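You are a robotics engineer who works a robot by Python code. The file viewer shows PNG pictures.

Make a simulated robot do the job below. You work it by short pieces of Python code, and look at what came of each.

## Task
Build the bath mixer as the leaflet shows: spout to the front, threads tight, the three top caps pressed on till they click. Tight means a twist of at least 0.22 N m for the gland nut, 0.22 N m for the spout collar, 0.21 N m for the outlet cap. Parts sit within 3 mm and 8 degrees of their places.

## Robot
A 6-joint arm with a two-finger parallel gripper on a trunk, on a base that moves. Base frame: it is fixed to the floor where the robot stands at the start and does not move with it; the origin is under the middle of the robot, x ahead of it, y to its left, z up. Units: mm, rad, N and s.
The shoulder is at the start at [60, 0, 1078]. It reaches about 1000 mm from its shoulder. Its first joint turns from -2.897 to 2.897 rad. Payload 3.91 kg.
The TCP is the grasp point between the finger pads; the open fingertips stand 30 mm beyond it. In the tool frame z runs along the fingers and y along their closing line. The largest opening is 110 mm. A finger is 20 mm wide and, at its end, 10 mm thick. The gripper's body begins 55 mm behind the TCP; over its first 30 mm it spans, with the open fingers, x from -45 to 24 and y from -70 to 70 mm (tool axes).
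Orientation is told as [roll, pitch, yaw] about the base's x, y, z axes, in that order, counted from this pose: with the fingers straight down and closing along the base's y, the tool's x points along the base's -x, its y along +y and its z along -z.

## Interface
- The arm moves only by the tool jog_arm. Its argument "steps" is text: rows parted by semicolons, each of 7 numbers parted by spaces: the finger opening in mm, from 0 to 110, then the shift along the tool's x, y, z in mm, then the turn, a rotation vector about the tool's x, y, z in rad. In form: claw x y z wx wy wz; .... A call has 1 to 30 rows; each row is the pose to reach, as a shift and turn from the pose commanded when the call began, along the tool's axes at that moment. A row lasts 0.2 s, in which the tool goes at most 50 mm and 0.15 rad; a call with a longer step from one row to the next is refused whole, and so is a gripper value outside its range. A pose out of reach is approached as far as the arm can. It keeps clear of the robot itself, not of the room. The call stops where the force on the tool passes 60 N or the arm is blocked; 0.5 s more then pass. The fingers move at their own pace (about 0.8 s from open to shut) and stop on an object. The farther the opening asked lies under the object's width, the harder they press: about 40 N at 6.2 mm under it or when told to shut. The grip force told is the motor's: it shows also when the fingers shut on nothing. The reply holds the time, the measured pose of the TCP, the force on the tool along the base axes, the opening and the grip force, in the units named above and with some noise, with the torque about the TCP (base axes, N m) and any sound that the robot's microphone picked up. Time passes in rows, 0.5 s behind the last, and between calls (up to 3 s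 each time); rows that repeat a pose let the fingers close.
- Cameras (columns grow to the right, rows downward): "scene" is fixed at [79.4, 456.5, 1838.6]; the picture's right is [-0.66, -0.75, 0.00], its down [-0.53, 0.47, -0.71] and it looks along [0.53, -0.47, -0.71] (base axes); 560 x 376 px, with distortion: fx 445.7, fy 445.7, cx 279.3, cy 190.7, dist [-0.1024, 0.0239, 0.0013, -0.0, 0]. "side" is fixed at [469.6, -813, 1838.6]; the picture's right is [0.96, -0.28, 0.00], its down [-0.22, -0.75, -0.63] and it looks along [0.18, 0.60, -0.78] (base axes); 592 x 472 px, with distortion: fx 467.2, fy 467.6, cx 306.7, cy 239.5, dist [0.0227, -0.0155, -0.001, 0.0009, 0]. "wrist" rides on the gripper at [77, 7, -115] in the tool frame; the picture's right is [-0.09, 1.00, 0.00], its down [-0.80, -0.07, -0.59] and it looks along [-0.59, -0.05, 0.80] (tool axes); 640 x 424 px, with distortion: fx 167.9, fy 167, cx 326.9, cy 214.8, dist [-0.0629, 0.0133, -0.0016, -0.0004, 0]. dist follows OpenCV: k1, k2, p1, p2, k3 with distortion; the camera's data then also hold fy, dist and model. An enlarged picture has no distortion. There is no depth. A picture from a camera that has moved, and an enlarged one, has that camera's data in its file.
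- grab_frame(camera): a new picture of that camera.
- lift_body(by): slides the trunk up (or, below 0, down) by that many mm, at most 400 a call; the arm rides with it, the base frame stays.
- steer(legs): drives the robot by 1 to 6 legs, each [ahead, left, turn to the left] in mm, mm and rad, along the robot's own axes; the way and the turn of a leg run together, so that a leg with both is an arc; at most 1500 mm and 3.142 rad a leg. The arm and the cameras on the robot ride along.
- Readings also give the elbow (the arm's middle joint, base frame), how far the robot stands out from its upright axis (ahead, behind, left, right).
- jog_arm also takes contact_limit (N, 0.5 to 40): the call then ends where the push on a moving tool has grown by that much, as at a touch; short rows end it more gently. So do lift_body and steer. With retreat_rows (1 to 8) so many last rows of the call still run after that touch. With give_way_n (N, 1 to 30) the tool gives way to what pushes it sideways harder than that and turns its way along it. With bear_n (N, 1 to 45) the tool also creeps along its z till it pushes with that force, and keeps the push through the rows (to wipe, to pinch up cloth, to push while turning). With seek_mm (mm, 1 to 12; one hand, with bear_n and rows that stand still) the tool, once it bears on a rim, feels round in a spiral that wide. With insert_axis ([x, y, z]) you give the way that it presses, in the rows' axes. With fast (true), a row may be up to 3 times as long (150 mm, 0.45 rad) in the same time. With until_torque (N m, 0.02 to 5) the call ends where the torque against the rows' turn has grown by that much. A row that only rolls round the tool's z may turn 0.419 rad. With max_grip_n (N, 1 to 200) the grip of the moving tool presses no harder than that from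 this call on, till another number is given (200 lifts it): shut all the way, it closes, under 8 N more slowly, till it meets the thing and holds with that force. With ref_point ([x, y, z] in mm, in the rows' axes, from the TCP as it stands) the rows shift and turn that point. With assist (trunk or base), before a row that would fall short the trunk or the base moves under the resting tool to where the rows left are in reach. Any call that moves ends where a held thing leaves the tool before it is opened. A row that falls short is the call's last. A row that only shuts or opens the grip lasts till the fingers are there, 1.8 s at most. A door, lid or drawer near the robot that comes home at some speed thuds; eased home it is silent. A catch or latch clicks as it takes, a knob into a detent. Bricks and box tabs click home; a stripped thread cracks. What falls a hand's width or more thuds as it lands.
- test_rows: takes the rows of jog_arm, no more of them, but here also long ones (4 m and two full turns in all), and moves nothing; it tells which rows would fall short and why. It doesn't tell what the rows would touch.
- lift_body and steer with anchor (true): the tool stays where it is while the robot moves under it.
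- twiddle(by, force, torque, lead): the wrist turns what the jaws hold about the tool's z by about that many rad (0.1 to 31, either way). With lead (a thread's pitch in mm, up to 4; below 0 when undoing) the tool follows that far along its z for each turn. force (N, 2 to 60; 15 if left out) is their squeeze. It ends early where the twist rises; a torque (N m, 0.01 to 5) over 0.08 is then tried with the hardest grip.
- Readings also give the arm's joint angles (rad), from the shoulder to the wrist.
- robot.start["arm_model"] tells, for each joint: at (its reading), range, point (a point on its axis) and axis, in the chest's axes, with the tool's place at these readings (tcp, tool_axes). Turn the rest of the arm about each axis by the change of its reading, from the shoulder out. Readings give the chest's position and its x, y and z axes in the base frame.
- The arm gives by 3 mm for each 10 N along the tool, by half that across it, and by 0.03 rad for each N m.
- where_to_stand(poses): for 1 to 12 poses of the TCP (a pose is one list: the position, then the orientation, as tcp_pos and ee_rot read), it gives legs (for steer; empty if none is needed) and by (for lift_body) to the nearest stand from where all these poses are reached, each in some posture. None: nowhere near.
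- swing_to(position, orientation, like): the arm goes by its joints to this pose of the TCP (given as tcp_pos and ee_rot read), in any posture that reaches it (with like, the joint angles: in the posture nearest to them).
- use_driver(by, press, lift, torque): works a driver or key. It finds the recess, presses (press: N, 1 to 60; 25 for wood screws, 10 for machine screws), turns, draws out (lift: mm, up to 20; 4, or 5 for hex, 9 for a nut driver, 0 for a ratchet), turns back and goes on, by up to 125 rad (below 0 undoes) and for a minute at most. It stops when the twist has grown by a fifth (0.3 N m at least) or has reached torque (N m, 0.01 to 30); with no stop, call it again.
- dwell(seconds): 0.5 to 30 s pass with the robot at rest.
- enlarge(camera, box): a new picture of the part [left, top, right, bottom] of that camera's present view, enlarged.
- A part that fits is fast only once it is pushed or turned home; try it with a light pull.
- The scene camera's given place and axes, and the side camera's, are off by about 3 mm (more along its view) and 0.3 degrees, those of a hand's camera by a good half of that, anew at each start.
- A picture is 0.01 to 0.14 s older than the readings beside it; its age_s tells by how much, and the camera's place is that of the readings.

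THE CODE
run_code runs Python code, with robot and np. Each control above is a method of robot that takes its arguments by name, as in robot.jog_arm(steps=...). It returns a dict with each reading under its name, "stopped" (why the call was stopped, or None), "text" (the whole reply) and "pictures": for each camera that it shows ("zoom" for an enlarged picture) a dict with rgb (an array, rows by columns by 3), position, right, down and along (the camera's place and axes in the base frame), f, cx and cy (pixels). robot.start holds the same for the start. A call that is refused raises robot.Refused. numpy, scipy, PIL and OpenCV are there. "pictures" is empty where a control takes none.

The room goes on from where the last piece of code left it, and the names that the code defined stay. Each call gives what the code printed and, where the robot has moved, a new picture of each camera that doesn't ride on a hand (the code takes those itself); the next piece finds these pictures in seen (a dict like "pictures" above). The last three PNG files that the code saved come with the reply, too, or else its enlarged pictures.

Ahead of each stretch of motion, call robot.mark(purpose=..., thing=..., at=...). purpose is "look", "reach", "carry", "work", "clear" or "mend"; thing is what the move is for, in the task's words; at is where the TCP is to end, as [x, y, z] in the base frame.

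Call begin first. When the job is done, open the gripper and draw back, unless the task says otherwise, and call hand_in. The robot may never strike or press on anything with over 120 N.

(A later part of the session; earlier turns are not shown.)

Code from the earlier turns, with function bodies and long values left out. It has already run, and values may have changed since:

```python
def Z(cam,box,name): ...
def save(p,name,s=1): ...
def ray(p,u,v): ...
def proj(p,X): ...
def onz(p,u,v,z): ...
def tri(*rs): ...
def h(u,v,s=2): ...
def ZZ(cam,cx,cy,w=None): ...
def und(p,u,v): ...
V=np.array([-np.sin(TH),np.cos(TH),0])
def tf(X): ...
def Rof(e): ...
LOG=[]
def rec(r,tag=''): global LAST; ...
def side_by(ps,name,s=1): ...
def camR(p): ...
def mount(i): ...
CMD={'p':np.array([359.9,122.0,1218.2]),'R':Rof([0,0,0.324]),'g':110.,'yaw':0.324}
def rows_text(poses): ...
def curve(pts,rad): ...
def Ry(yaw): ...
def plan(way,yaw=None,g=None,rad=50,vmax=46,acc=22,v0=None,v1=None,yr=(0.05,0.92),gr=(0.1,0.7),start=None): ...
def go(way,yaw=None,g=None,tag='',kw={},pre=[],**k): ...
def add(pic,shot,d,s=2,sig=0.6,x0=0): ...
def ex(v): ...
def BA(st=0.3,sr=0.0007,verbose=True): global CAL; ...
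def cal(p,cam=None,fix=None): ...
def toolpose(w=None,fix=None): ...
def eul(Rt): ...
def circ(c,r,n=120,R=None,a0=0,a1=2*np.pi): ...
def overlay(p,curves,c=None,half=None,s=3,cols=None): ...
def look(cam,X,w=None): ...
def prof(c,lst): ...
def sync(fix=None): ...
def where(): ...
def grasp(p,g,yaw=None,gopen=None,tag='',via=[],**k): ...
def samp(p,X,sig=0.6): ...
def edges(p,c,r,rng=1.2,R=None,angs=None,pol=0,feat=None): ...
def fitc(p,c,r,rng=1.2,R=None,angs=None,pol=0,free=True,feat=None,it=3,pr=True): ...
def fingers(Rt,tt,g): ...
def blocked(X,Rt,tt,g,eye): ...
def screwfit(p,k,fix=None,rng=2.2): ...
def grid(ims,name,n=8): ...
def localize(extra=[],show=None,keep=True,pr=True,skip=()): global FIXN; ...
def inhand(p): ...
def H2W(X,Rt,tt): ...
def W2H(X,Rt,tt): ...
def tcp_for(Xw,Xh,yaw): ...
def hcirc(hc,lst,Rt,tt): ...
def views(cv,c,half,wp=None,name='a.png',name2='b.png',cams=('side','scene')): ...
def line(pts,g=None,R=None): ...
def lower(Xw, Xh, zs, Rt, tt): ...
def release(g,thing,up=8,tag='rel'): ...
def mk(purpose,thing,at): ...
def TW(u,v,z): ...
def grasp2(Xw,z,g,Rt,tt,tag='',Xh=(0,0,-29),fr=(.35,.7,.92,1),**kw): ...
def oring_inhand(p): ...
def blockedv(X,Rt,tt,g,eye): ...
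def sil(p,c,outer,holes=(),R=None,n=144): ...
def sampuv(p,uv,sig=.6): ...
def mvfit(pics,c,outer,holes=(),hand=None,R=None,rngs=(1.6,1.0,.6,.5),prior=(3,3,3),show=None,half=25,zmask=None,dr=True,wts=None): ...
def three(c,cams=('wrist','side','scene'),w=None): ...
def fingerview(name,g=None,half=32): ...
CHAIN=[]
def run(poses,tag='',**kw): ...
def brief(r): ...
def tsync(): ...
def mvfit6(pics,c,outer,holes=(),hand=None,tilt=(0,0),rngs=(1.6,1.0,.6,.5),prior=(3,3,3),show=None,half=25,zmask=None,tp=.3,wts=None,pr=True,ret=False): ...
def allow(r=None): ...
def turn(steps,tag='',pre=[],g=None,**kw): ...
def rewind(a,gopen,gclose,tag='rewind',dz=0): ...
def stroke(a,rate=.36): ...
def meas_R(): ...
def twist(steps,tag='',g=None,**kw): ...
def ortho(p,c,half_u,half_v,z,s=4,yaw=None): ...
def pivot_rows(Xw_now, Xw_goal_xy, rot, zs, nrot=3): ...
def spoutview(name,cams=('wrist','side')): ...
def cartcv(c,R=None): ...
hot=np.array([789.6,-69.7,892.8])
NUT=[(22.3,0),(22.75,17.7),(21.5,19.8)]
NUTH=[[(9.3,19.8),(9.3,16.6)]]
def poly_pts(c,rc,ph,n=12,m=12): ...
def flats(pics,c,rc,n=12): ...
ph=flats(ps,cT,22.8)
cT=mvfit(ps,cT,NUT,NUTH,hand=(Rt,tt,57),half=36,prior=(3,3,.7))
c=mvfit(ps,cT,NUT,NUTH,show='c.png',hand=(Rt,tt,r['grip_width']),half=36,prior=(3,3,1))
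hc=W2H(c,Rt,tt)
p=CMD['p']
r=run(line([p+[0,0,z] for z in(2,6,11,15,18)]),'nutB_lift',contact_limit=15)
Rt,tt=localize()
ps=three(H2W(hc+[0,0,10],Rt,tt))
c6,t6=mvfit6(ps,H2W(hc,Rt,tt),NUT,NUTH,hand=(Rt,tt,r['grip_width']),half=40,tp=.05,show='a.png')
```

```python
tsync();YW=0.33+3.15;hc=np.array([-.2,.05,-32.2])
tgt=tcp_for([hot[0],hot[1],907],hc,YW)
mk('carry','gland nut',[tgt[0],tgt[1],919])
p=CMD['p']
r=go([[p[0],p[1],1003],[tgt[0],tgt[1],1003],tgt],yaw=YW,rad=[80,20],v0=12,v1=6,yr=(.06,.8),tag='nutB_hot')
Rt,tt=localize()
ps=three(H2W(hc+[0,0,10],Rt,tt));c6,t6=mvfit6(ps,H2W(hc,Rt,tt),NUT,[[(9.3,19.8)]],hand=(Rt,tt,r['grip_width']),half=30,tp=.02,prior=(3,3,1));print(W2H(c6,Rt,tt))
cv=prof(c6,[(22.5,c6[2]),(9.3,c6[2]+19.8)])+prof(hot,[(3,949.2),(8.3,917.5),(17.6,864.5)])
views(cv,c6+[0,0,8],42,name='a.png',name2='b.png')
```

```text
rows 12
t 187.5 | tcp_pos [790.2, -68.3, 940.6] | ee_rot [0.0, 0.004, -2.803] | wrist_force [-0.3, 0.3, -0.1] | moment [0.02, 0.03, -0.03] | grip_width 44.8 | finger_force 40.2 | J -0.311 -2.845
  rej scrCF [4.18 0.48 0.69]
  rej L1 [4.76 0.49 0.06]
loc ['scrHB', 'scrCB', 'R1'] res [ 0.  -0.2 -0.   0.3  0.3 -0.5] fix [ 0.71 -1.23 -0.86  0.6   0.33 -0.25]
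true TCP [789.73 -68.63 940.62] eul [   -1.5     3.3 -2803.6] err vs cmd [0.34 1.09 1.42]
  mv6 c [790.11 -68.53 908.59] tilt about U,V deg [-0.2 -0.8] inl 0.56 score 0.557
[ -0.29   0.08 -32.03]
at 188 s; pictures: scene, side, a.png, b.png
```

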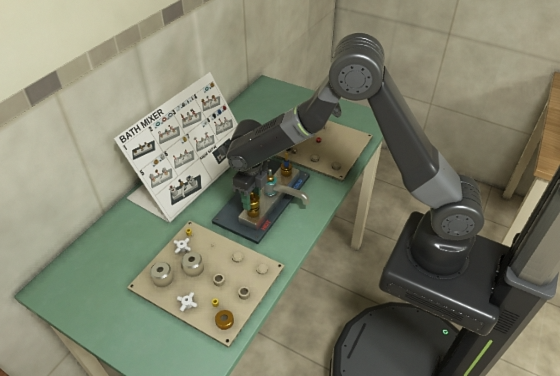

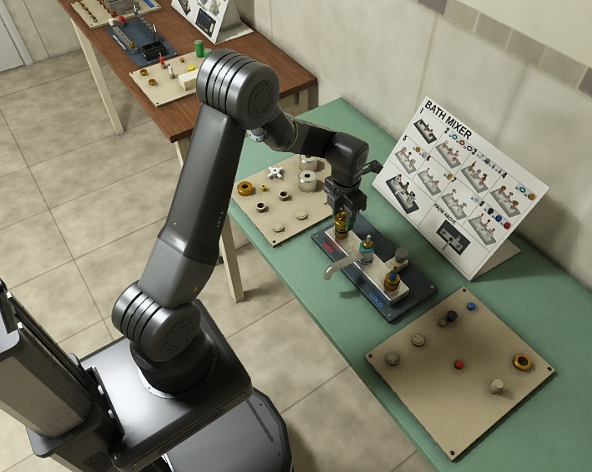

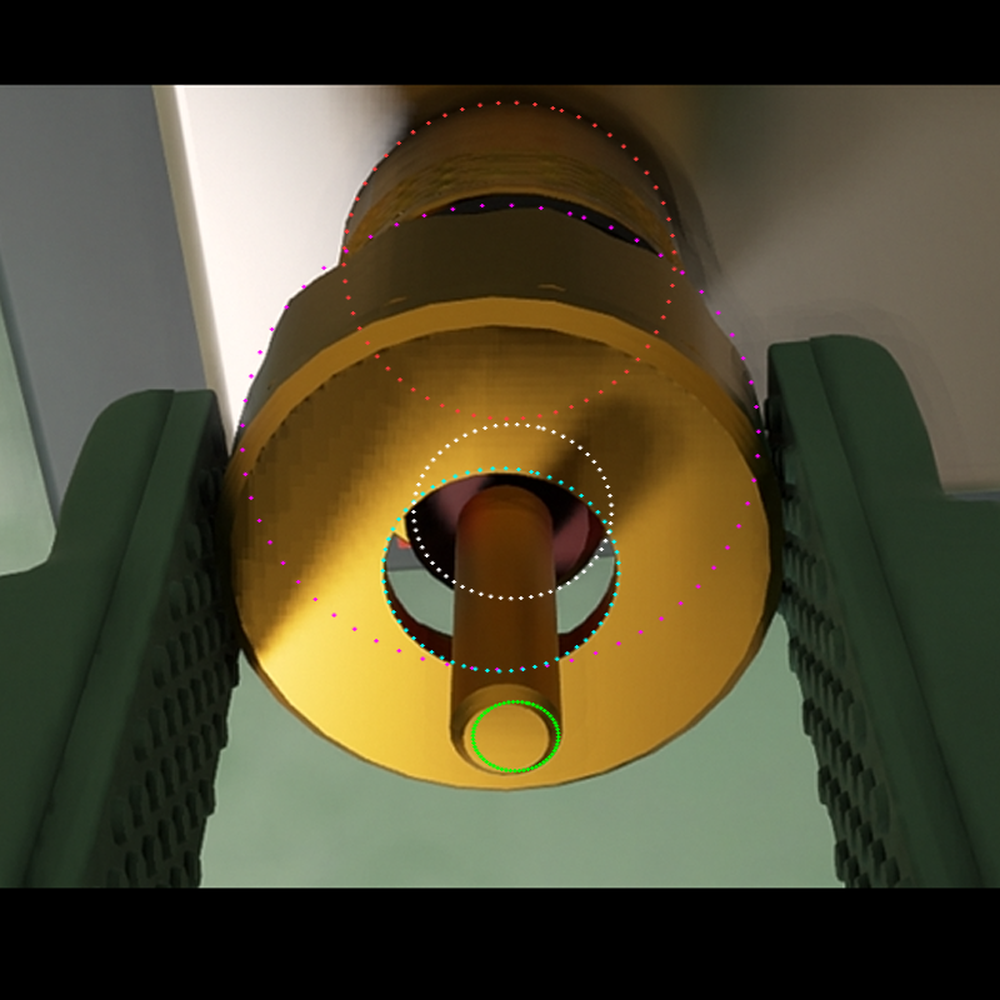

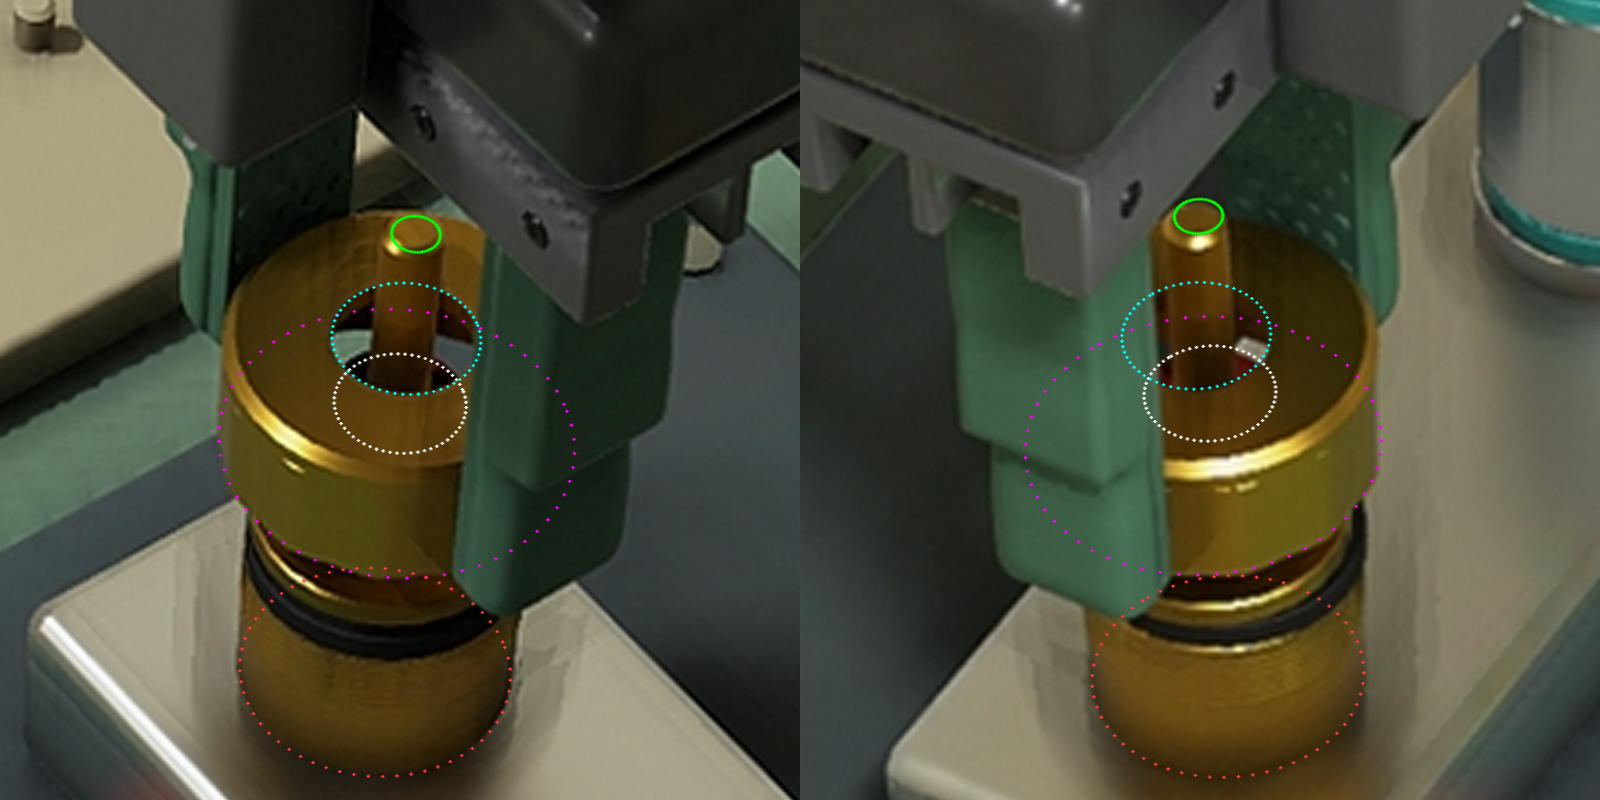

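```python
tsync();hc=np.array([-.25,.05,-32.1])
r=run(lower(hot+V*.1,hc,[939.8,938,935.5,933,930.5,928,925.5,923,921,919,917,915,913],Rt,tt),'nutB_set',contact_limit=5)
Rt,tt=localize()
c=H2W(hc,Rt,tt);print(c,c-hot)
cv=prof(c,[(22.5,c[2]),(9.3,c[2]+19.8)])+prof(hot,[(3,949.2),(8.3,917.5),(17.6,864.5)])
views(cv,c+[0,0,12],42,name='a.png',name2='b.png')
```

```text
xy corr [-0.5  -1.09]
t 190.1 | tcp_pos [789.9, -69.7, 919.8] | ee_rot [0.0, 0.004, -2.803] | wrist_force [-0.6, -0.5, -0.7] | moment [0.01, -0.03, -0.02] | grip_width 44.8 | finger_force 40.3 | J -0.309 -2.845
   >> stopped in row 11: the force on the tool changed by as much as was asked; the commanded pose now lies on the row's line, as far along as the tool got
  rej scrCF [4.6  0.42 0.82]
  rej L1 [4.38 0.48 0.06]
loc ['scrHB', 'scrCB', 'R1'] res [ 0.1 -0.   0.   0.1  0.  -0.1] fix [-0.32 -1.74 -0.26 -0.55  0.27  1.37]
true TCP [789.19 -69.69 919.58] eul [   -0.6     3.8 -2804.1] err vs cmd [-0.04  0.03  2.58]
[789.55 -69.6  887.48] [-0.05  0.1  -5.32]
at 190 s; pictures: scene, side, a.png, b.png
```

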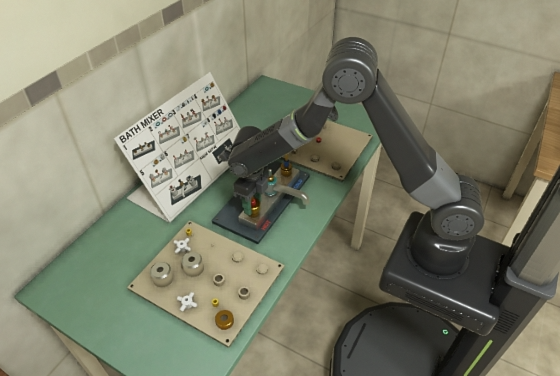

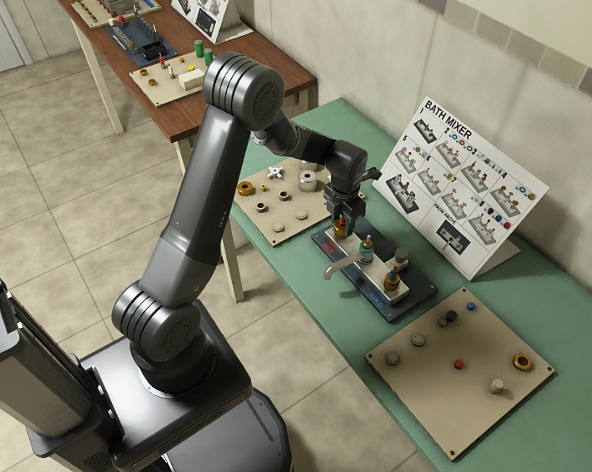

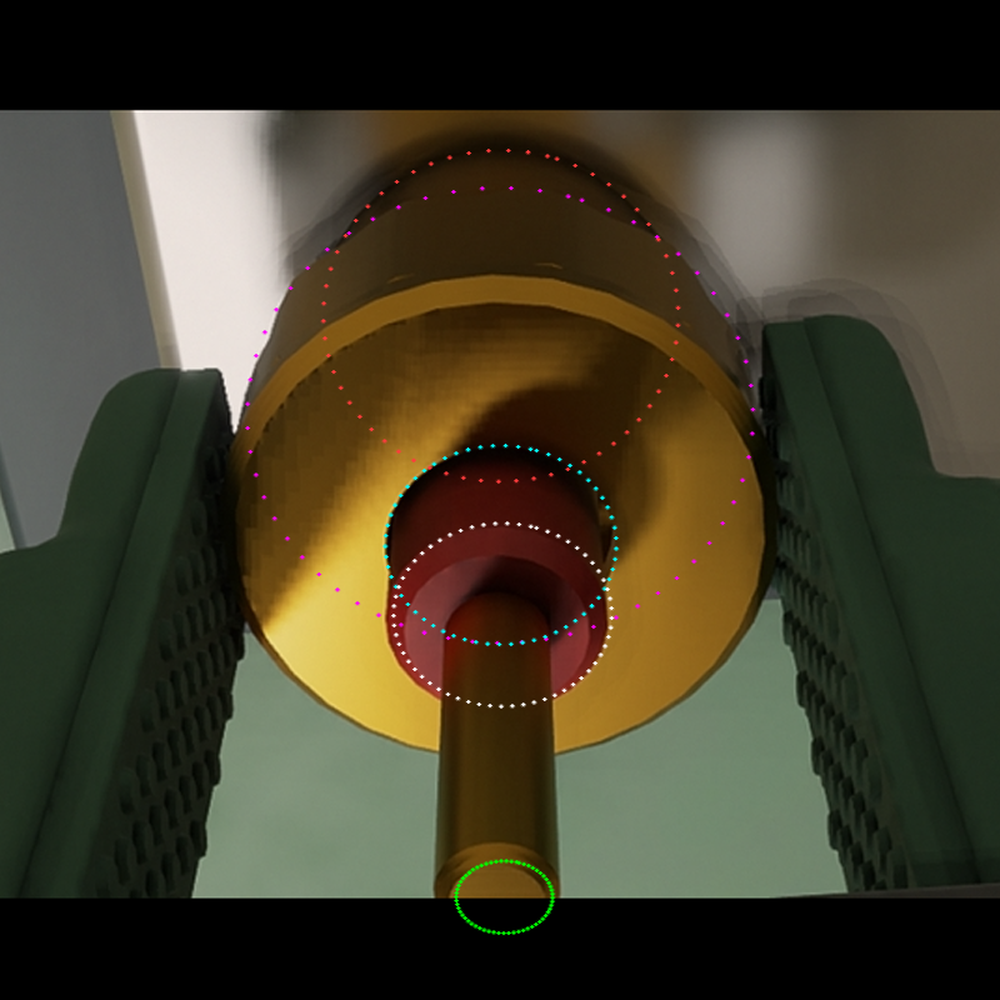

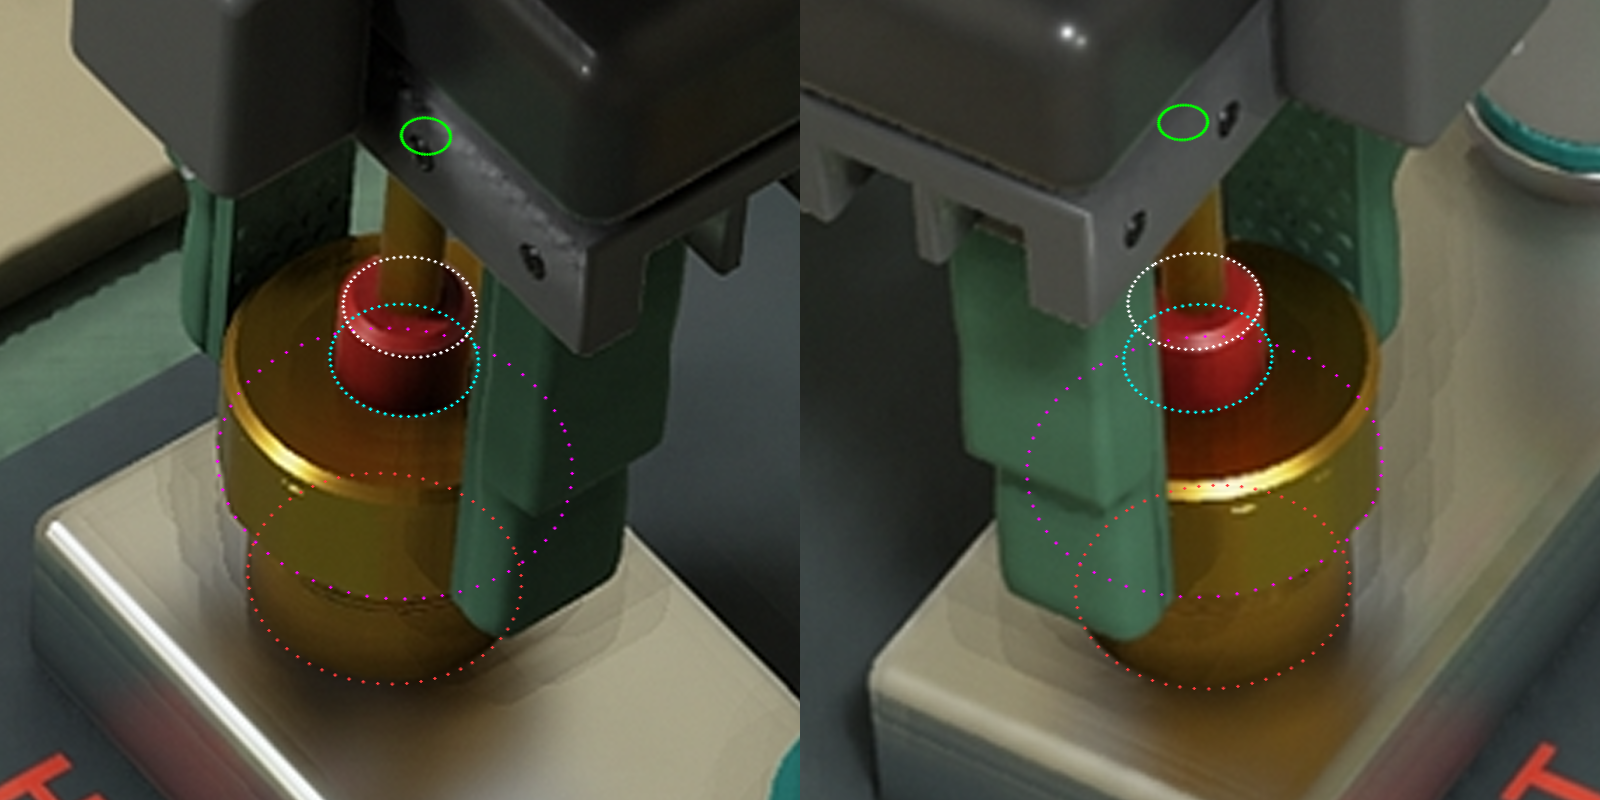

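```python
tsync(); print(CMD)
mk('work','gland nut',CMD['p']-[0,0,1.4])
r=turn([0]+stroke(5.6,.36),'nutH1',bear_n=6,until_torque=.15)
print(r['text'])
Rt,tt=localize()
cN=H2W(hc,Rt,tt);print(cN)
```

```text
{'p': array([789.19, -69.69, 919.58]), 'R': array([[ 0.94,  0.33,  0.  ],
       [ 0.33, -0.94,  0.  ],
       [ 0.  ,  0.  , -1.  ]]), 'g': 0, 'yaw': 3.48}
t 194.2 | tcp_pos [790.2, -68.8, 919.1] | ee_rot [0.0, 0.001, -2.115] | wrist_force [-0.8, 0.0, 4.2] | moment [0.0, 0.01, 0.06] | grip_width 44.8 | finger_force 39.7 | J -0.309 2.749
turned 5.60  yaw -2.120 allow [0.175, -5.76]
t: 194.2
tcp_pos: [790.2, -68.8, 919.1]
ee_rot: [0.0, 0.001, -2.115]
wrist_force: [-0.8, 0.0, 4.2]
moment: [0.0, 0.01, 0.06]
grip_width: 44.8
finger_force: 39.7
joint angles: [-0.309, 0.843, 0.0, 1.457, 0.002, 0.84, 2.749]
elbow: [560.4, -158.6, 1400.3]
joints allow a turn about the tool's z of: [0.175, -5.76]
trunk travel left (down, up): [-493.0, 47.0]
robot x, y, heading: [268.6, -346.4, 0.323]
stands out: [669.0, 280.0, 280.0, 280.0]
chest position: [272.3, -345.7, 1078.2]
chest axes: [[0.9479, 0.3185, -0.0009], [-0.3185, 0.9479, -0.0005], [0.0007, 0.0007, 1.0]]
loc ['scrHB', 'scrHF', 'L4', 'scrCB', 'R2', 'R3'] res [ 0.3  0.  -1.   0.1  0.4 -0.2  2.3 -0.3 -1.2  0.7  0.1 -0.4] fix [ 0.37 -0.81 -0.01 -0.02 -0.72 -0.34]
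true TCP [789.28 -69.87 918.08] eul [   -0.5     0.4 -2118.3] err vs cmd [ 0.09 -0.18 -1.5 ]
[789.45 -69.67 885.98]
at 194 s; pictures: scene, side, 1034_zoom.png, 1035_zoom.png, 1036_zoom.png
```

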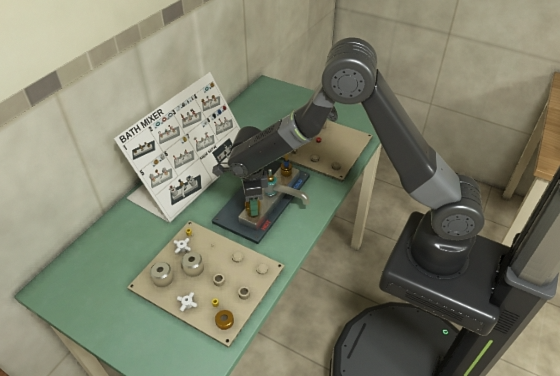

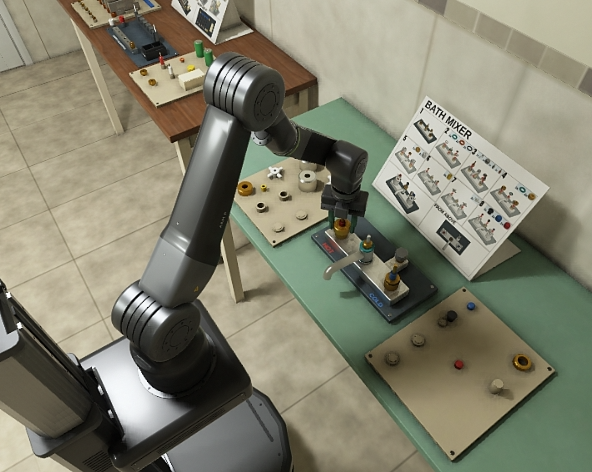

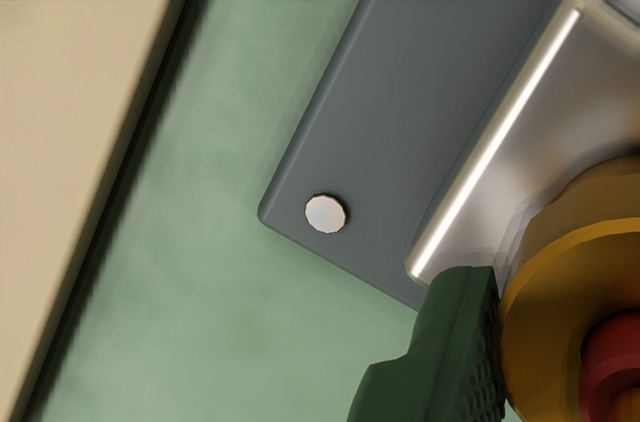

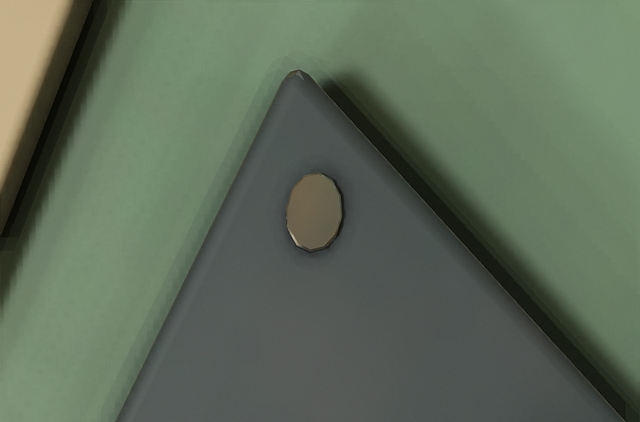

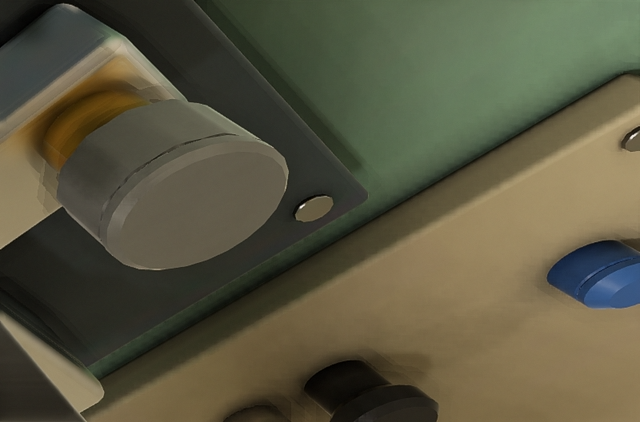

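```python
ps=three(cN+[0,0,12])
c,tl=mvfit6(ps,cN,NUT,NUTH,hand=(Rt,tt,LAST['grip_width']),show='a.png',half=32)
for i,L in enumerate(LOG):
    r=L[1]
    if isinstance(r,dict) and 'moment' in r and i>len(LOG)-45:
        print(i,L[0],r['t'],r['tcp_pos'],r['wrist_force'],r['moment'],r['grip_width'],r['finger_force'],r['joint angles'][-1],(r.get('stopped') or '')[:90])
```

```text
mv6 c [789.56 -69.45 886.13] tilt about U,V deg [ 0.  -0.3] inl 0.44 score 0.466
28 ocap_out 59.6 [909.1, -190.1, 923.8] [-0.5, 1.3, -0.6] [0.02, 0.01, 0.0] 31.1 23.3 -2.745 
29 ocap_set 62.0 [909.9, -189.6, 912.4] [-1.3, 1.4, -0.7] [0.04, -0.01, 0.02] 31.2 23.7 -2.744 stopped in row 9: the force on the tool changed by as much as was asked; the commanded pos
30 ocap_turn1 66.3 [909.5, -189.4, 910.9] [0.3, 0.1, 6.3] [0.0, 0.04, 0.02] 31.2 23.2 2.759 
31 rewind 71.3 [910.0, -189.7, 909.6] [1.9, 0.9, -0.5] [0.04, -0.05, 0.05] 31.3 9.1 -2.475 
32 ocap_turn2 75.3 [910.3, -189.8, 908.5] [2.4, 3.1, 2.8] [0.02, 0.0, 0.01] 31.6 10.9 2.756 
33 rewind 81.1 [909.9, -189.9, 908.7] [0.8, 3.1, 0.0] [0.02, -0.05, -0.04] 31.5 15.5 -2.48 
34 ocap_turn3 85.2 [909.4, -189.2, 908.7] [0.3, 3.2, 2.2] [0.09, -0.08, 0.0] 31.5 15.1 2.754 
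35 rewind 90.0 [909.6, -189.2, 908.2] [0.9, 3.3, -0.6] [0.02, -0.02, -0.05] 31.6 15.7 -2.48 
36 ocap_turn4 94.5 [909.0, -189.2, 906.5] [1.2, 3.1, 3.7] [0.09, 0.07, 0.04] 31.6 15.0 2.758 
37 rewind 100.3 [910.1, -188.8, 907.0] [-0.6, 2.2, 0.3] [-0.08, -0.01, 0.01] 31.6 11.9 -2.482 
38 ocap_turn5 104.5 [910.4, -189.7, 906.1] [0.7, -2.3, 0.1] [-0.02, 0.01, -0.04] 31.3 13.4 1.585 stopped in row 19: the torque grew by the amount asked; the commanded pose is now the meas
39 ocap_tight 109.7 [910.2, -189.5, 906.2] [-0.8, -3.4, -0.3] [0.02, -0.18, 0.05] 30.7 22.6 1.742 
40 ocap_tight2 113.3 [910.0, -189.2, 906.2] [-0.1, 0.4, -0.2] [-0.08, 0.22, 0.06] 30.6 22.0 1.962 stopped in row 8: the torque grew by the amount asked; the commanded pose is now the measu
41 ocap_tight3 114.2 [910.0, -189.2, 906.2] [0.9, 0.5, 0.7] [-0.05, -0.02, -0.17] 30.6 22.0 1.974 stopped in row 3: the torque grew by the amount asked; the commanded pose is now the measu
42 rel 115.7 [910.5, -188.5, 912.3] [0.0, -0.2, -0.1] [0.0, -0.02, 0.0] 45.6 0.0 1.972 
43 hov_spout 119.9 [976.0, -555.9, 904.4] [0.3, -0.2, -0.1] [0.0, -0.02, -0.01] 49.5 0.0 -0.585 
44 grasp_spout 122.0 [977.0, -555.7, 865.6] [0.2, 0.4, 0.1] [0.03, -0.05, -0.02] 37.1 28.1 -0.585 
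45 spout_post 126.3 [820.5, -165.7, 971.6] [0.5, -0.4, -1.1] [0.01, -0.06, -0.01] 36.7 40.2 0.117 
46 spout_down 131.3 [822.6, -163.3, 909.5] [0.4, -0.9, 0.2] [0.01, -0.09, 0.0] 36.7 39.8 0.101 stopped in row 20: the force on the tool changed by as much as was asked; the commanded po
47 rel 132.7 [822.5, -162.1, 919.7] [0.5, -0.6, 0.2] [-0.01, 0.0, 0.0] 51.7 0.0 0.103 
48 hov_red 136.7 [682.0, 135.6, 915.3] [-0.1, 0.5, 0.6] [0.01, 0.0, -0.01] 29.7 0.0 0.7 
49 grasp_red 138.9 [682.2, 135.6, 894.9] [0.1, -0.8, 0.0] [-0.01, 0.0, 0.01] 15.5 24.3 0.703 
50 red_hot 141.8 [789.0, -71.4, 961.1] [-0.8, 0.3, 0.5] [0.02, 0.01, 0.04] 15.5 24.2 0.302 
51 red_set 144.2 [789.6, -67.8, 931.4] [0.5, 0.3, 4.9] [-0.04, 0.06, -0.01] 15.5 23.8 0.304 
52 red_rel 146.2 [789.1, -69.5, 938.6] [-0.1, -0.1, -0.5] [-0.03, 0.01, 0.03] 29.9 0.1 0.302 
53 hov_blue 148.8 [605.9, 110.7, 917.2] [0.2, 0.1, -1.1] [-0.01, 0.02, 0.04] 29.9 0.0 0.801 
54 grasp_blue 150.5 [606.3, 112.9, 895.8] [-0.2, -0.6, -0.3] [0.04, 0.01, -0.02] 15.7 16.7 0.801 
55 blue_cold 155.0 [853.8, -259.4, 961.6] [0.2, 0.5, -0.1] [0.03, 0.0, 0.04] 15.9 23.4 -0.079 
56 blue_set 157.5 [853.2, -257.6, 932.9] [-0.5, -0.1, -0.2] [0.02, 0.02, 0.0] 15.9 23.5 -0.077 
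57 rel 158.7 [855.5, -257.5, 939.9] [0.1, 0.3, 0.5] [0.01, 0.03, 0.03] 29.7 0.0 -0.077 
58 hov_tealB 161.6 [1035.8, -438.3, 873.1] [-0.7, -0.2, 0.0] [-0.02, 0.0, -0.02] 45.7 0.1 -0.396 
59 grasp_tealB 163.8 [1032.7, -440.4, 862.4] [-0.6, 0.5, 0.4] [-0.01, 0.03, -0.03] 35.7 8.3 -0.398 
60 tealB_post 167.4 [819.9, -164.5, 968.0] [0.2, 0.0, 0.7] [0.02, -0.04, 0.01] 35.5 6.3 0.115 
61 tealB_set 169.5 [822.7, -164.6, 947.4] [-0.3, -0.1, 1.0] [0.05, -0.01, -0.01] 35.5 7.0 0.112 
62 tealB_rel 171.0 [821.2, -165.2, 955.6] [0.4, -0.5, -1.1] [-0.01, -0.04, 0.0] 46.5 0.1 0.113 
63 hov_nutB 175.3 [790.6, 83.7, 889.0] [0.1, 0.1, -0.1] [0.0, 0.01, 0.01] 57.6 0.1 -1.098 
64 grasp_nutB 177.7 [789.1, 85.0, 864.7] [0.7, -0.5, 0.4] [0.02, -0.03, 0.0] 44.9 15.9 -1.093 
65 nutB_hot 179.7 [789.2, 59.0, 989.2] [0.7, -0.5, -0.4] [-0.01, -0.01, 0.0] 41.7 0.1 -1.784 stopped in row 8: the held thing left the tool; the commanded pose is now the measured one
66 hov_nutB2 181.3 [787.5, 81.2, 886.2] [0.4, 0.5, -0.7] [0.0, 0.0, -0.04] 56.5 0.0 -2.049 
67 grasp_nutB2 183.3 [788.2, 83.3, 864.3] [0.1, 0.0, 0.8] [-0.01, 0.02, 0.0] 44.8 39.5 -2.046 
68 nutB_lift 184.8 [788.4, 82.2, 882.2] [-0.6, 0.2, -1.3] [0.0, 0.01, 0.0] 44.8 39.6 -2.046 
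69 nutB_hot 187.5 [790.2, -68.3, 940.6] [-0.3, 0.3, -0.1] [0.02, 0.03, -0.03] 44.8 40.2 -2.845 
70 nutB_set 190.1 [789.9, -69.7, 919.8] [-0.6, -0.5, -0.7] [0.01, -0.03, -0.02] 44.8 40.3 -2.845 stopped in row 11: the force on the tool changed by as much as was asked; the commanded po
71 nutH1 194.2 [790.2, -68.8, 919.1] [-0.8, 0.0, 4.2] [0.0, 0.01, 0.06] 44.8 39.7 2.749
at 194 s; pictures: a.png
```

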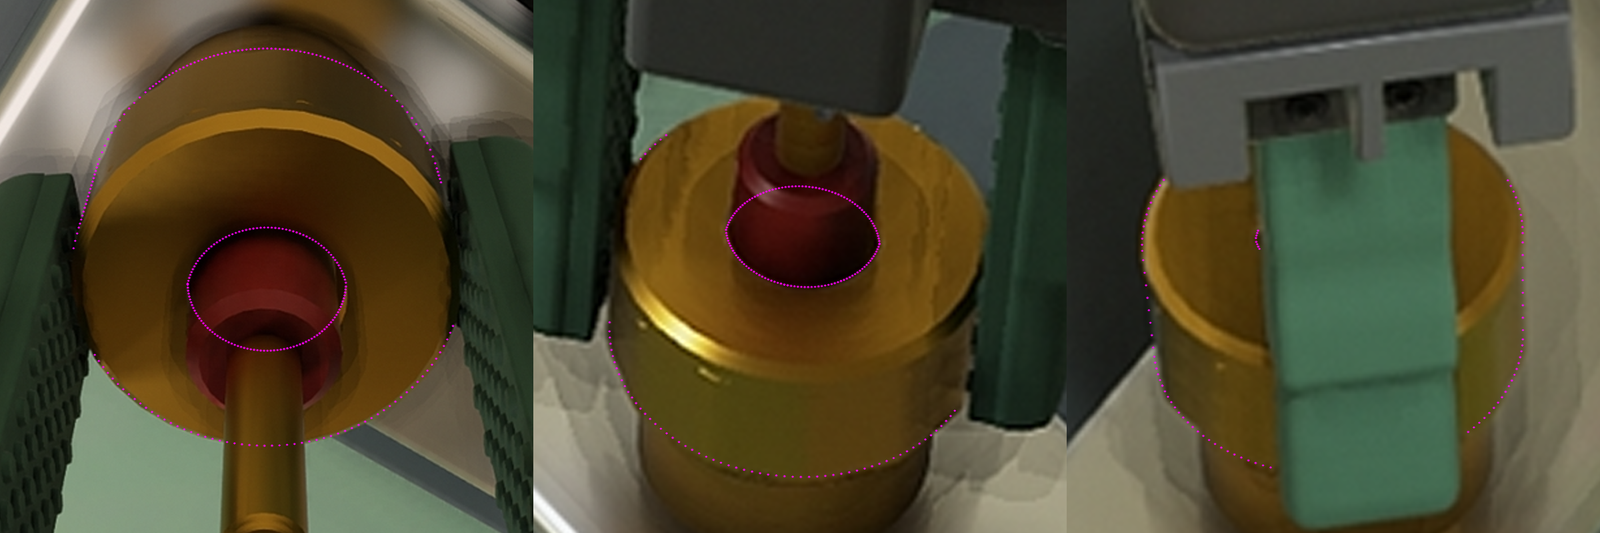

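```python
def nutz(c0,model=NUT,holes=NUTH,show=None):
    Rt,tt=localize(pr=False)
    ps=three(np.array(c0)+[0,0,12])
    c,tl=mvfit6(ps,c0,model,holes,hand=(Rt,tt,LAST['grip_width']),show=show,half=32)
    print('  TCP',tt.round(2),'tips above part bottom %.1f'%(tt[2]-30-c[2]))
    return c,Rt,tt
cN=c
for k in range(2):
    tsync()
    mk('work','gland nut',CMD['p']-[0,0,1.3])
    a=5.236
    rewind(a,55,42.6,dz=1.0)
    localize(pr=False);tsync()
    r=turn(stroke(a,.33),'nutH%d'%(k+2),bear_n=3,until_torque=.12)
    cN,Rt,tt=nutz(cN-[0,0,1.25],show='a.png')
    if r['stopped']: break
```

```text
t 199.3 | tcp_pos [789.6, -69.6, 918.3] | ee_rot [-0.008, 0.002, 3.121] | wrist_force [1.4, 1.6, 0.0] | moment [0.05, -0.02, -0.03] | grip_width 45.1 | finger_force 15.7 | J -0.307 -2.494
   >> mean force: [0.02, 1.02, 0.07]
t 203.4 | tcp_pos [788.2, -69.0, 917.5] | ee_rot [0.001, 0.004, -2.117] | wrist_force [1.7, 2.5, 2.1] | moment [-0.01, 0.0, 0.06] | grip_width 45.1 | finger_force 15.8 | J -0.309 2.749
turned 5.24  yaw -2.120 allow [0.175, -5.76]
  mv6 c [789.57 -69.43 885.06] tilt about U,V deg [ 0.2 -0.4] inl 0.50 score 0.474
  TCP [789.13 -70.09 916.03] tips above part bottom 1.0
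t 207.8 | tcp_pos [788.1, -68.9, 917.6] | ee_rot [-0.005, 0.0, 3.119] | wrist_force [0.3, 0.4, -0.3] | moment [0.01, -0.03, 0.05] | grip_width 45.1 | finger_force 12.2 | J -0.307 -2.492
   >> mean force: [0.31, 0.43, 0.1]
t 211.8 | tcp_pos [789.8, -69.8, 915.8] | ee_rot [0.003, 0.002, -2.116] | wrist_force [0.0, 0.7, 1.6] | moment [-0.1, -0.09, 0.0] | grip_width 45.1 | finger_force 15.5 | J -0.309 2.751
turned 5.24  yaw -2.120 allow [0.175, -5.76]
  mv6 c [789.62 -69.41 883.91] tilt about U,V deg [ 0.2 -0.3] inl 0.52 score 0.466
  TCP [789.13 -70.1  914.73] tips above part bottom 0.8
at 212 s; pictures: scene, side, a.png
```

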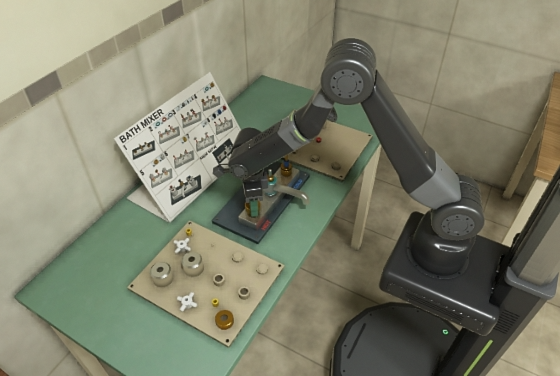

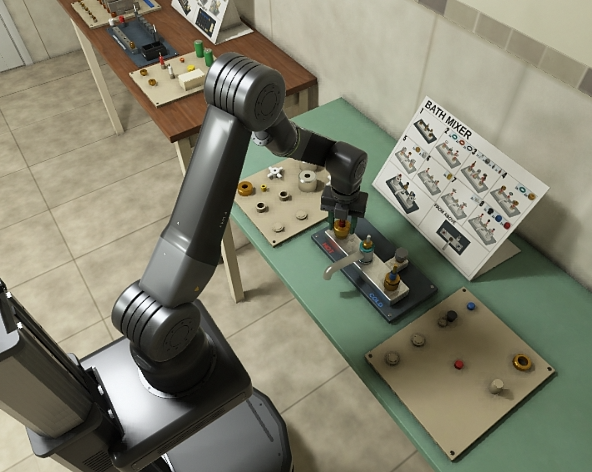

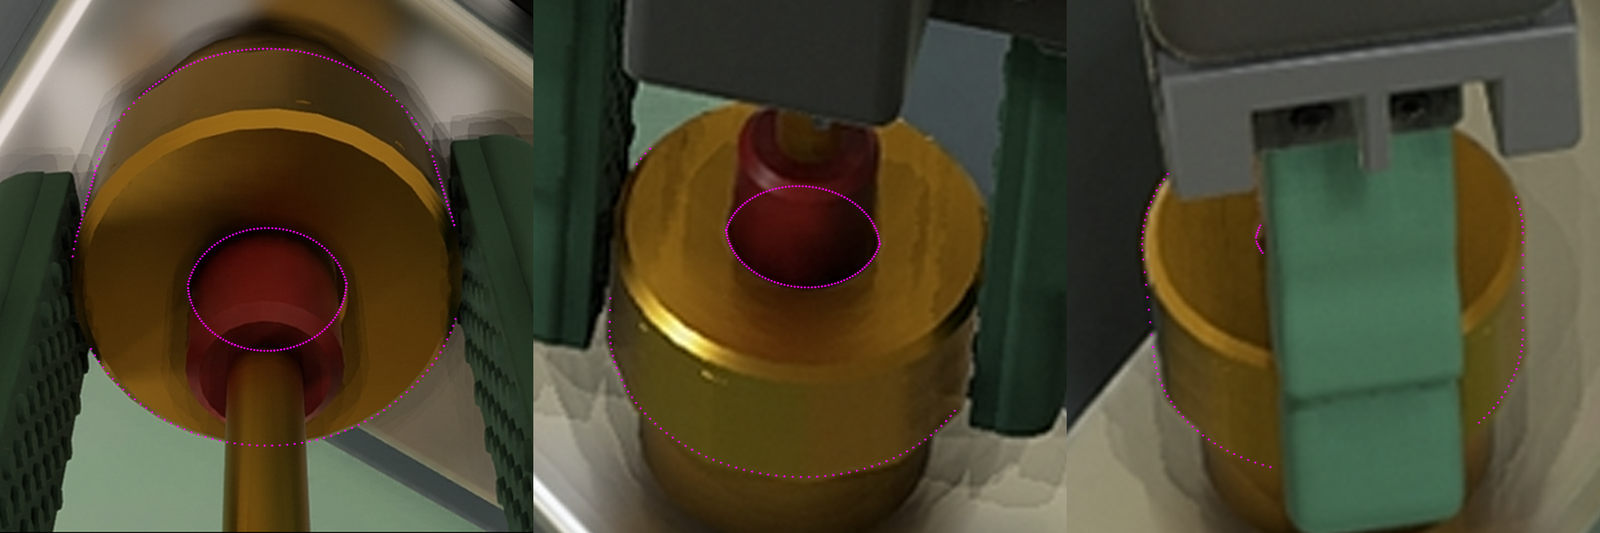

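```python
for k in range(2,5):
    tsync()
    mk('work','gland nut',CMD['p']-[0,0,1.3])
    a=5.236
    rewind(a,55,42.9,dz=1.0)
    localize(pr=False);tsync()
    r=turn(stroke(a,.3),'nutH%d'%(k+2),bear_n=3,until_torque=.12)
    z0=cN[2]
    cN,Rt,tt=nutz(cN-[0,0,1.],show='a.png')
    print('dz',cN[2]-z0)
    if r['stopped'] or z0-cN[2]<.8: break
```

```text
t 216.6 | tcp_pos [789.3, -69.7, 915.9] | ee_rot [-0.005, 0.0, 3.121] | wrist_force [-0.2, -0.2, 2.5] | moment [-0.05, -0.01, -0.02] | grip_width 45.2 | finger_force 15.2 | J -0.307 -2.492
   >> mean force: [-0.08, 0.89, 0.06]
t 220.9 | tcp_pos [789.8, -69.7, 914.3] | ee_rot [0.006, 0.002, -2.121] | wrist_force [1.0, 0.3, 2.1] | moment [-0.14, -0.18, 0.01] | grip_width 45.1 | finger_force 15.3 | J -0.309 2.758
turned 5.24  yaw -2.120 allow [0.175, -5.76]
  mv6 c [789.6  -69.52 882.55] tilt about U,V deg [-0.1 -0. ] inl 0.51 score 0.466
  TCP [789.03 -70.26 913.31] tips above part bottom 0.8
dz -1.367132673678725
t 225.7 | tcp_pos [788.7, -69.5, 912.4] | ee_rot [-0.004, 0.003, 3.122] | wrist_force [0.6, 0.2, 0.6] | moment [0.15, 0.05, -0.02] | grip_width 45.1 | finger_force 15.4 | J -0.309 -2.489
   >> mean force: [-0.08, 0.37, 0.0]
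t 229.1 | tcp_pos [789.8, -68.4, 911.9] | ee_rot [-0.001, -0.001, -0.646] | wrist_force [0.5, 0.3, -0.2] | moment [-0.15, 0.13, -0.17] | grip_width 45.1 | finger_force 14.2 | J -0.309 1.279
   >> stopped in row 15: the torque grew by the amount asked; the commanded pose is now the measured one
turned 3.76  yaw -0.646 allow [1.745, -4.189]
  mv6 c [789.47 -69.31 881.57] tilt about U,V deg [ 1.1 -0.6] inl 0.49 score 0.476
  TCP [789.36 -69.7  911.17] tips above part bottom -0.4
dz -0.9741861580048408
at 229 s; pictures: scene, side, a.png
```

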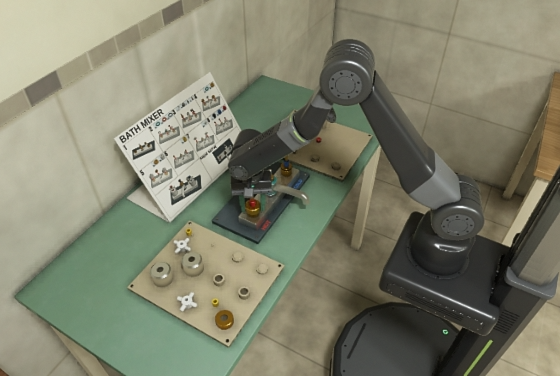

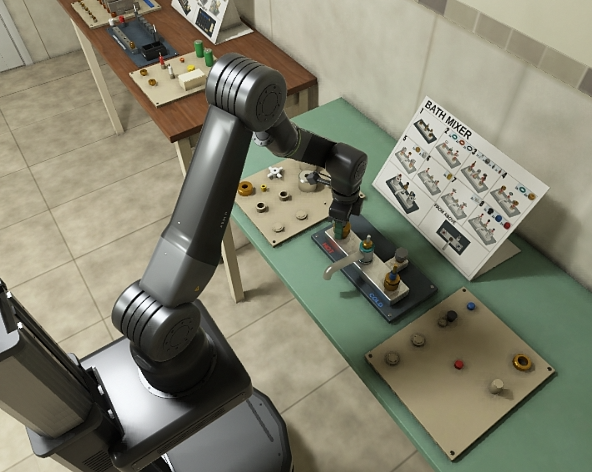

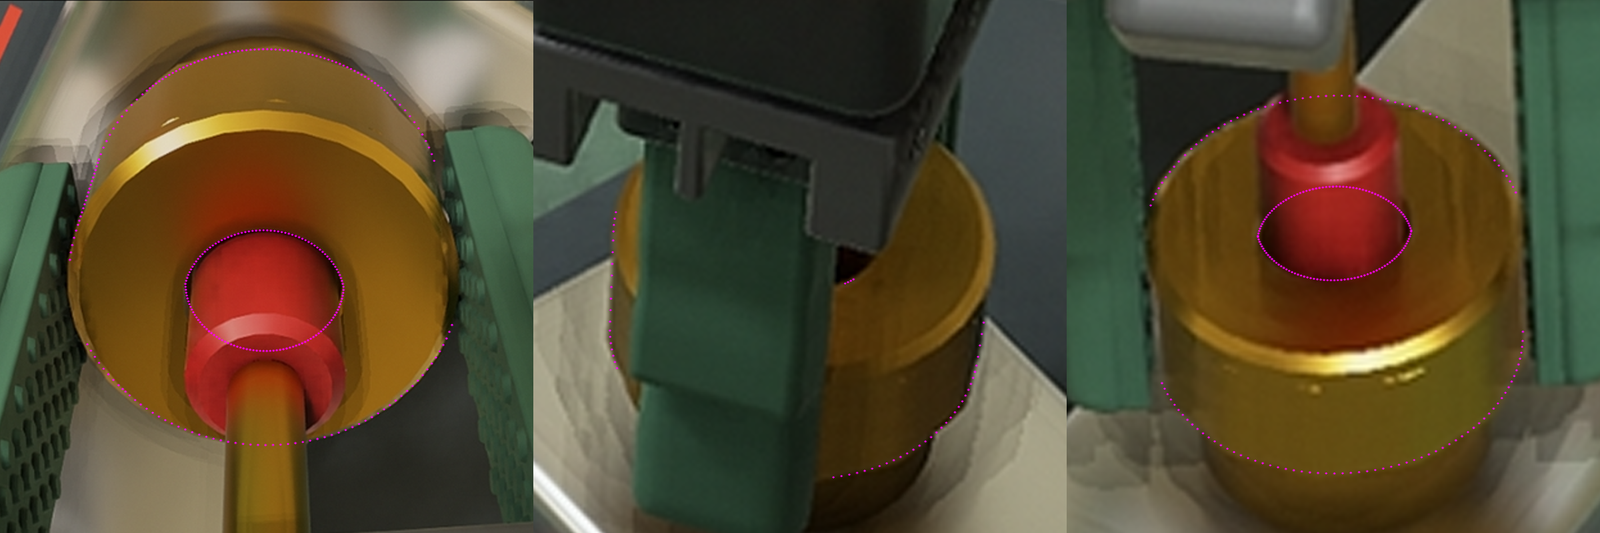

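```python
ms=[]
for i in range(3):
    r=robot.dwell(seconds=.5);ms.append(r['moment']);print(r['moment'],r['wrist_force'],r['joint angles'][-1],r['finger_force'])
print(r['text'])
```

```text
[0.01, 0.07, -0.03] [-1.4, 0.3, -0.1] 1.279 14.1
[0.18, -0.09, -0.01] [-2.9, 0.5, 0.1] 1.278 14.0
[0.15, -0.13, 0.05] [-1.5, 0.7, -0.4] 1.278 13.5
t: 230.7
tcp_pos: [789.8, -68.4, 911.9]
ee_rot: [0.003, -0.001, -0.645]
wrist_force: [-1.5, 0.7, -0.4]
mean force: [-1.57, 0.9, -0.15]
moment: [0.15, -0.13, 0.05]
grip_width: 45.1
finger_force: 13.5
joint angles: [-0.309, 0.853, 0.0, 1.463, -0.002, 0.822, 1.278]
elbow: [563.8, -158.1, 1398.2]
trunk travel left (down, up): [-493.0, 47.0]
robot x, y, heading: [268.7, -346.4, 0.323]
stands out: [639.0, 280.0, 280.0, 280.0]
chest position: [271.9, -345.0, 1078.0]
chest axes: [[0.9479, 0.3185, -0.0014], [-0.3185, 0.9479, -0.0007], [0.0011, 0.0011, 1.0]]
at 231 s; pictures: scene, side
```

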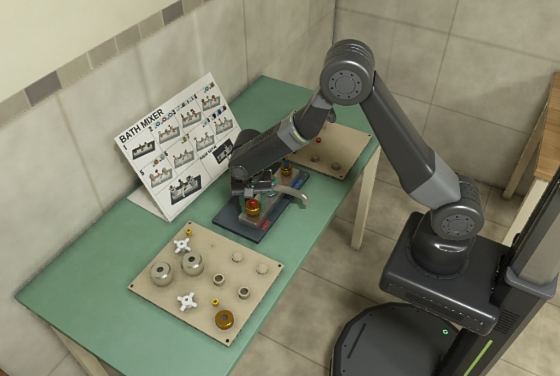

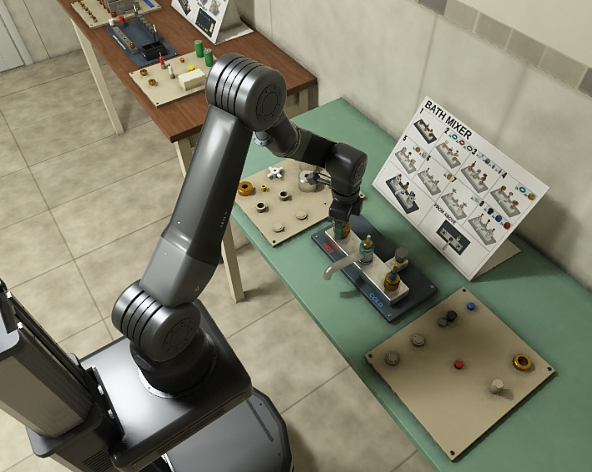

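```python
CMD['R']=meas_R();tsync()
mk('work','gland nut',CMD['p'])
r=twist([.03]*24,'nutH_tight',g=41.3,until_torque=.29)
print(r['text'])
```

```text
t 235.1 | tcp_pos [790.0, -68.7, 912.0] | ee_rot [0.0, -0.007, -0.929] | wrist_force [0.5, 0.3, 0.8] | moment [-0.09, 0.09, -0.27] | grip_width 44.0 | finger_force 19.8 | J -0.311 1.574
   >> stopped in row 12: the torque grew by the amount asked; the commanded pose is now the measured one
J7 moved 0.295  yaw -0.931 allow [1.396, -4.538]
t: 235.1
tcp_pos: [790.0, -68.7, 912.0]
ee_rot: [0.0, -0.007, -0.929]
wrist_force: [0.5, 0.3, 0.8]
moment: [-0.09, 0.09, -0.27]
grip_width: 44.0
finger_force: 19.8
joint angles: [-0.311, 0.853, 0.0, 1.464, -0.01, 0.822, 1.574]
elbow: [563.0, -154.1, 1394.9]
joints allow a turn about the tool's z of: [1.396, -4.538]
trunk travel left (down, up): [-493.0, 47.0]
robot x, y, heading: [268.7, -346.4, 0.323]
stands out: [640.0, 280.0, 280.0, 280.0]
chest position: [272.0, -345.1, 1078.0]
chest axes: [[0.9479, 0.3185, -0.0015], [-0.3185, 0.9479, -0.0005], [0.0012, 0.001, 1.0]]
stopped in row 12: the torque grew by the amount asked; the commanded pose is now the measured one
at 235 s; pictures: scene, side
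```

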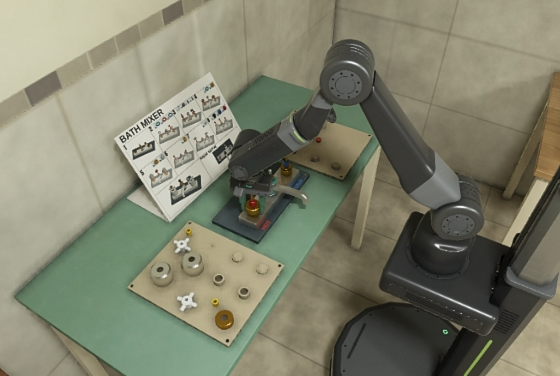

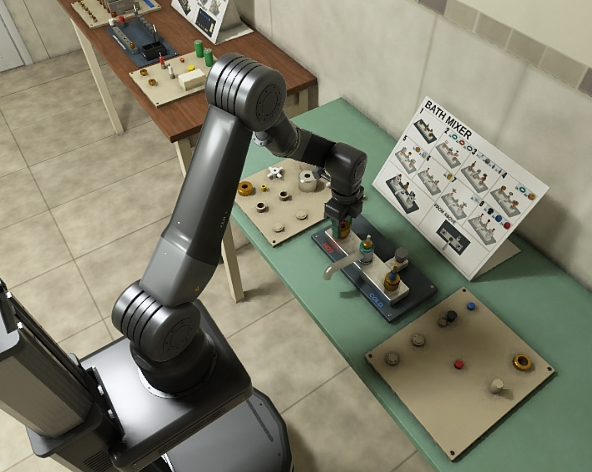

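```python
r=robot.dwell(seconds=.5);print(r['moment'])
CMD['R']=meas_R()
r=twist([.015]*14,'nutH_tight2',until_torque=.31)
print(r['text'])
cN,Rt,tt=nutz(cN,show='a.png')
```

```text
[0.23, -0.25, -0.19]
t 236.6 | tcp_pos [790.0, -68.7, 912.1] | ee_rot [-0.001, -0.007, -0.939] | wrist_force [-0.4, 0.4, 0.8] | moment [-0.19, 0.28, -0.17] | grip_width 44.0 | finger_force 19.5 | J -0.311 1.581
   >> stopped in row 3: the torque grew by the amount asked; the commanded pose is now the measured one
J7 moved 0.007  yaw -0.939 allow [1.396, -4.538]
t: 236.6
tcp_pos: [790.0, -68.7, 912.1]
ee_rot: [-0.001, -0.007, -0.939]
wrist_force: [-0.4, 0.4, 0.8]
moment: [-0.19, 0.28, -0.17]
grip_width: 44.0
finger_force: 19.5
joint angles: [-0.311, 0.855, 0.0, 1.463, -0.01, 0.824, 1.581]
elbow: [563.0, -154.1, 1394.9]
joints allow a turn about the tool's z of: [1.396, -4.538]
trunk travel left (down, up): [-493.0, 47.0]
robot x, y, heading: [268.6, -346.4, 0.323]
stands out: [640.0, 280.0, 280.0, 280.0]
chest position: [271.9, -345.1, 1078.0]
chest axes: [[0.9479, 0.3185, -0.0014], [-0.3185, 0.9479, -0.0006], [0.0012, 0.001, 1.0]]
stopped in row 3: the torque grew by the amount asked; the commanded pose is now the measured one
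  mv6 c [789.36 -69.39 881.32] tilt about U,V deg [ 1.  -0.3] inl 0.46 score 0.470
  TCP [789.59 -69.94 911.49] tips above part bottom 0.2
at 237 s; pictures: scene, side, a.png
```

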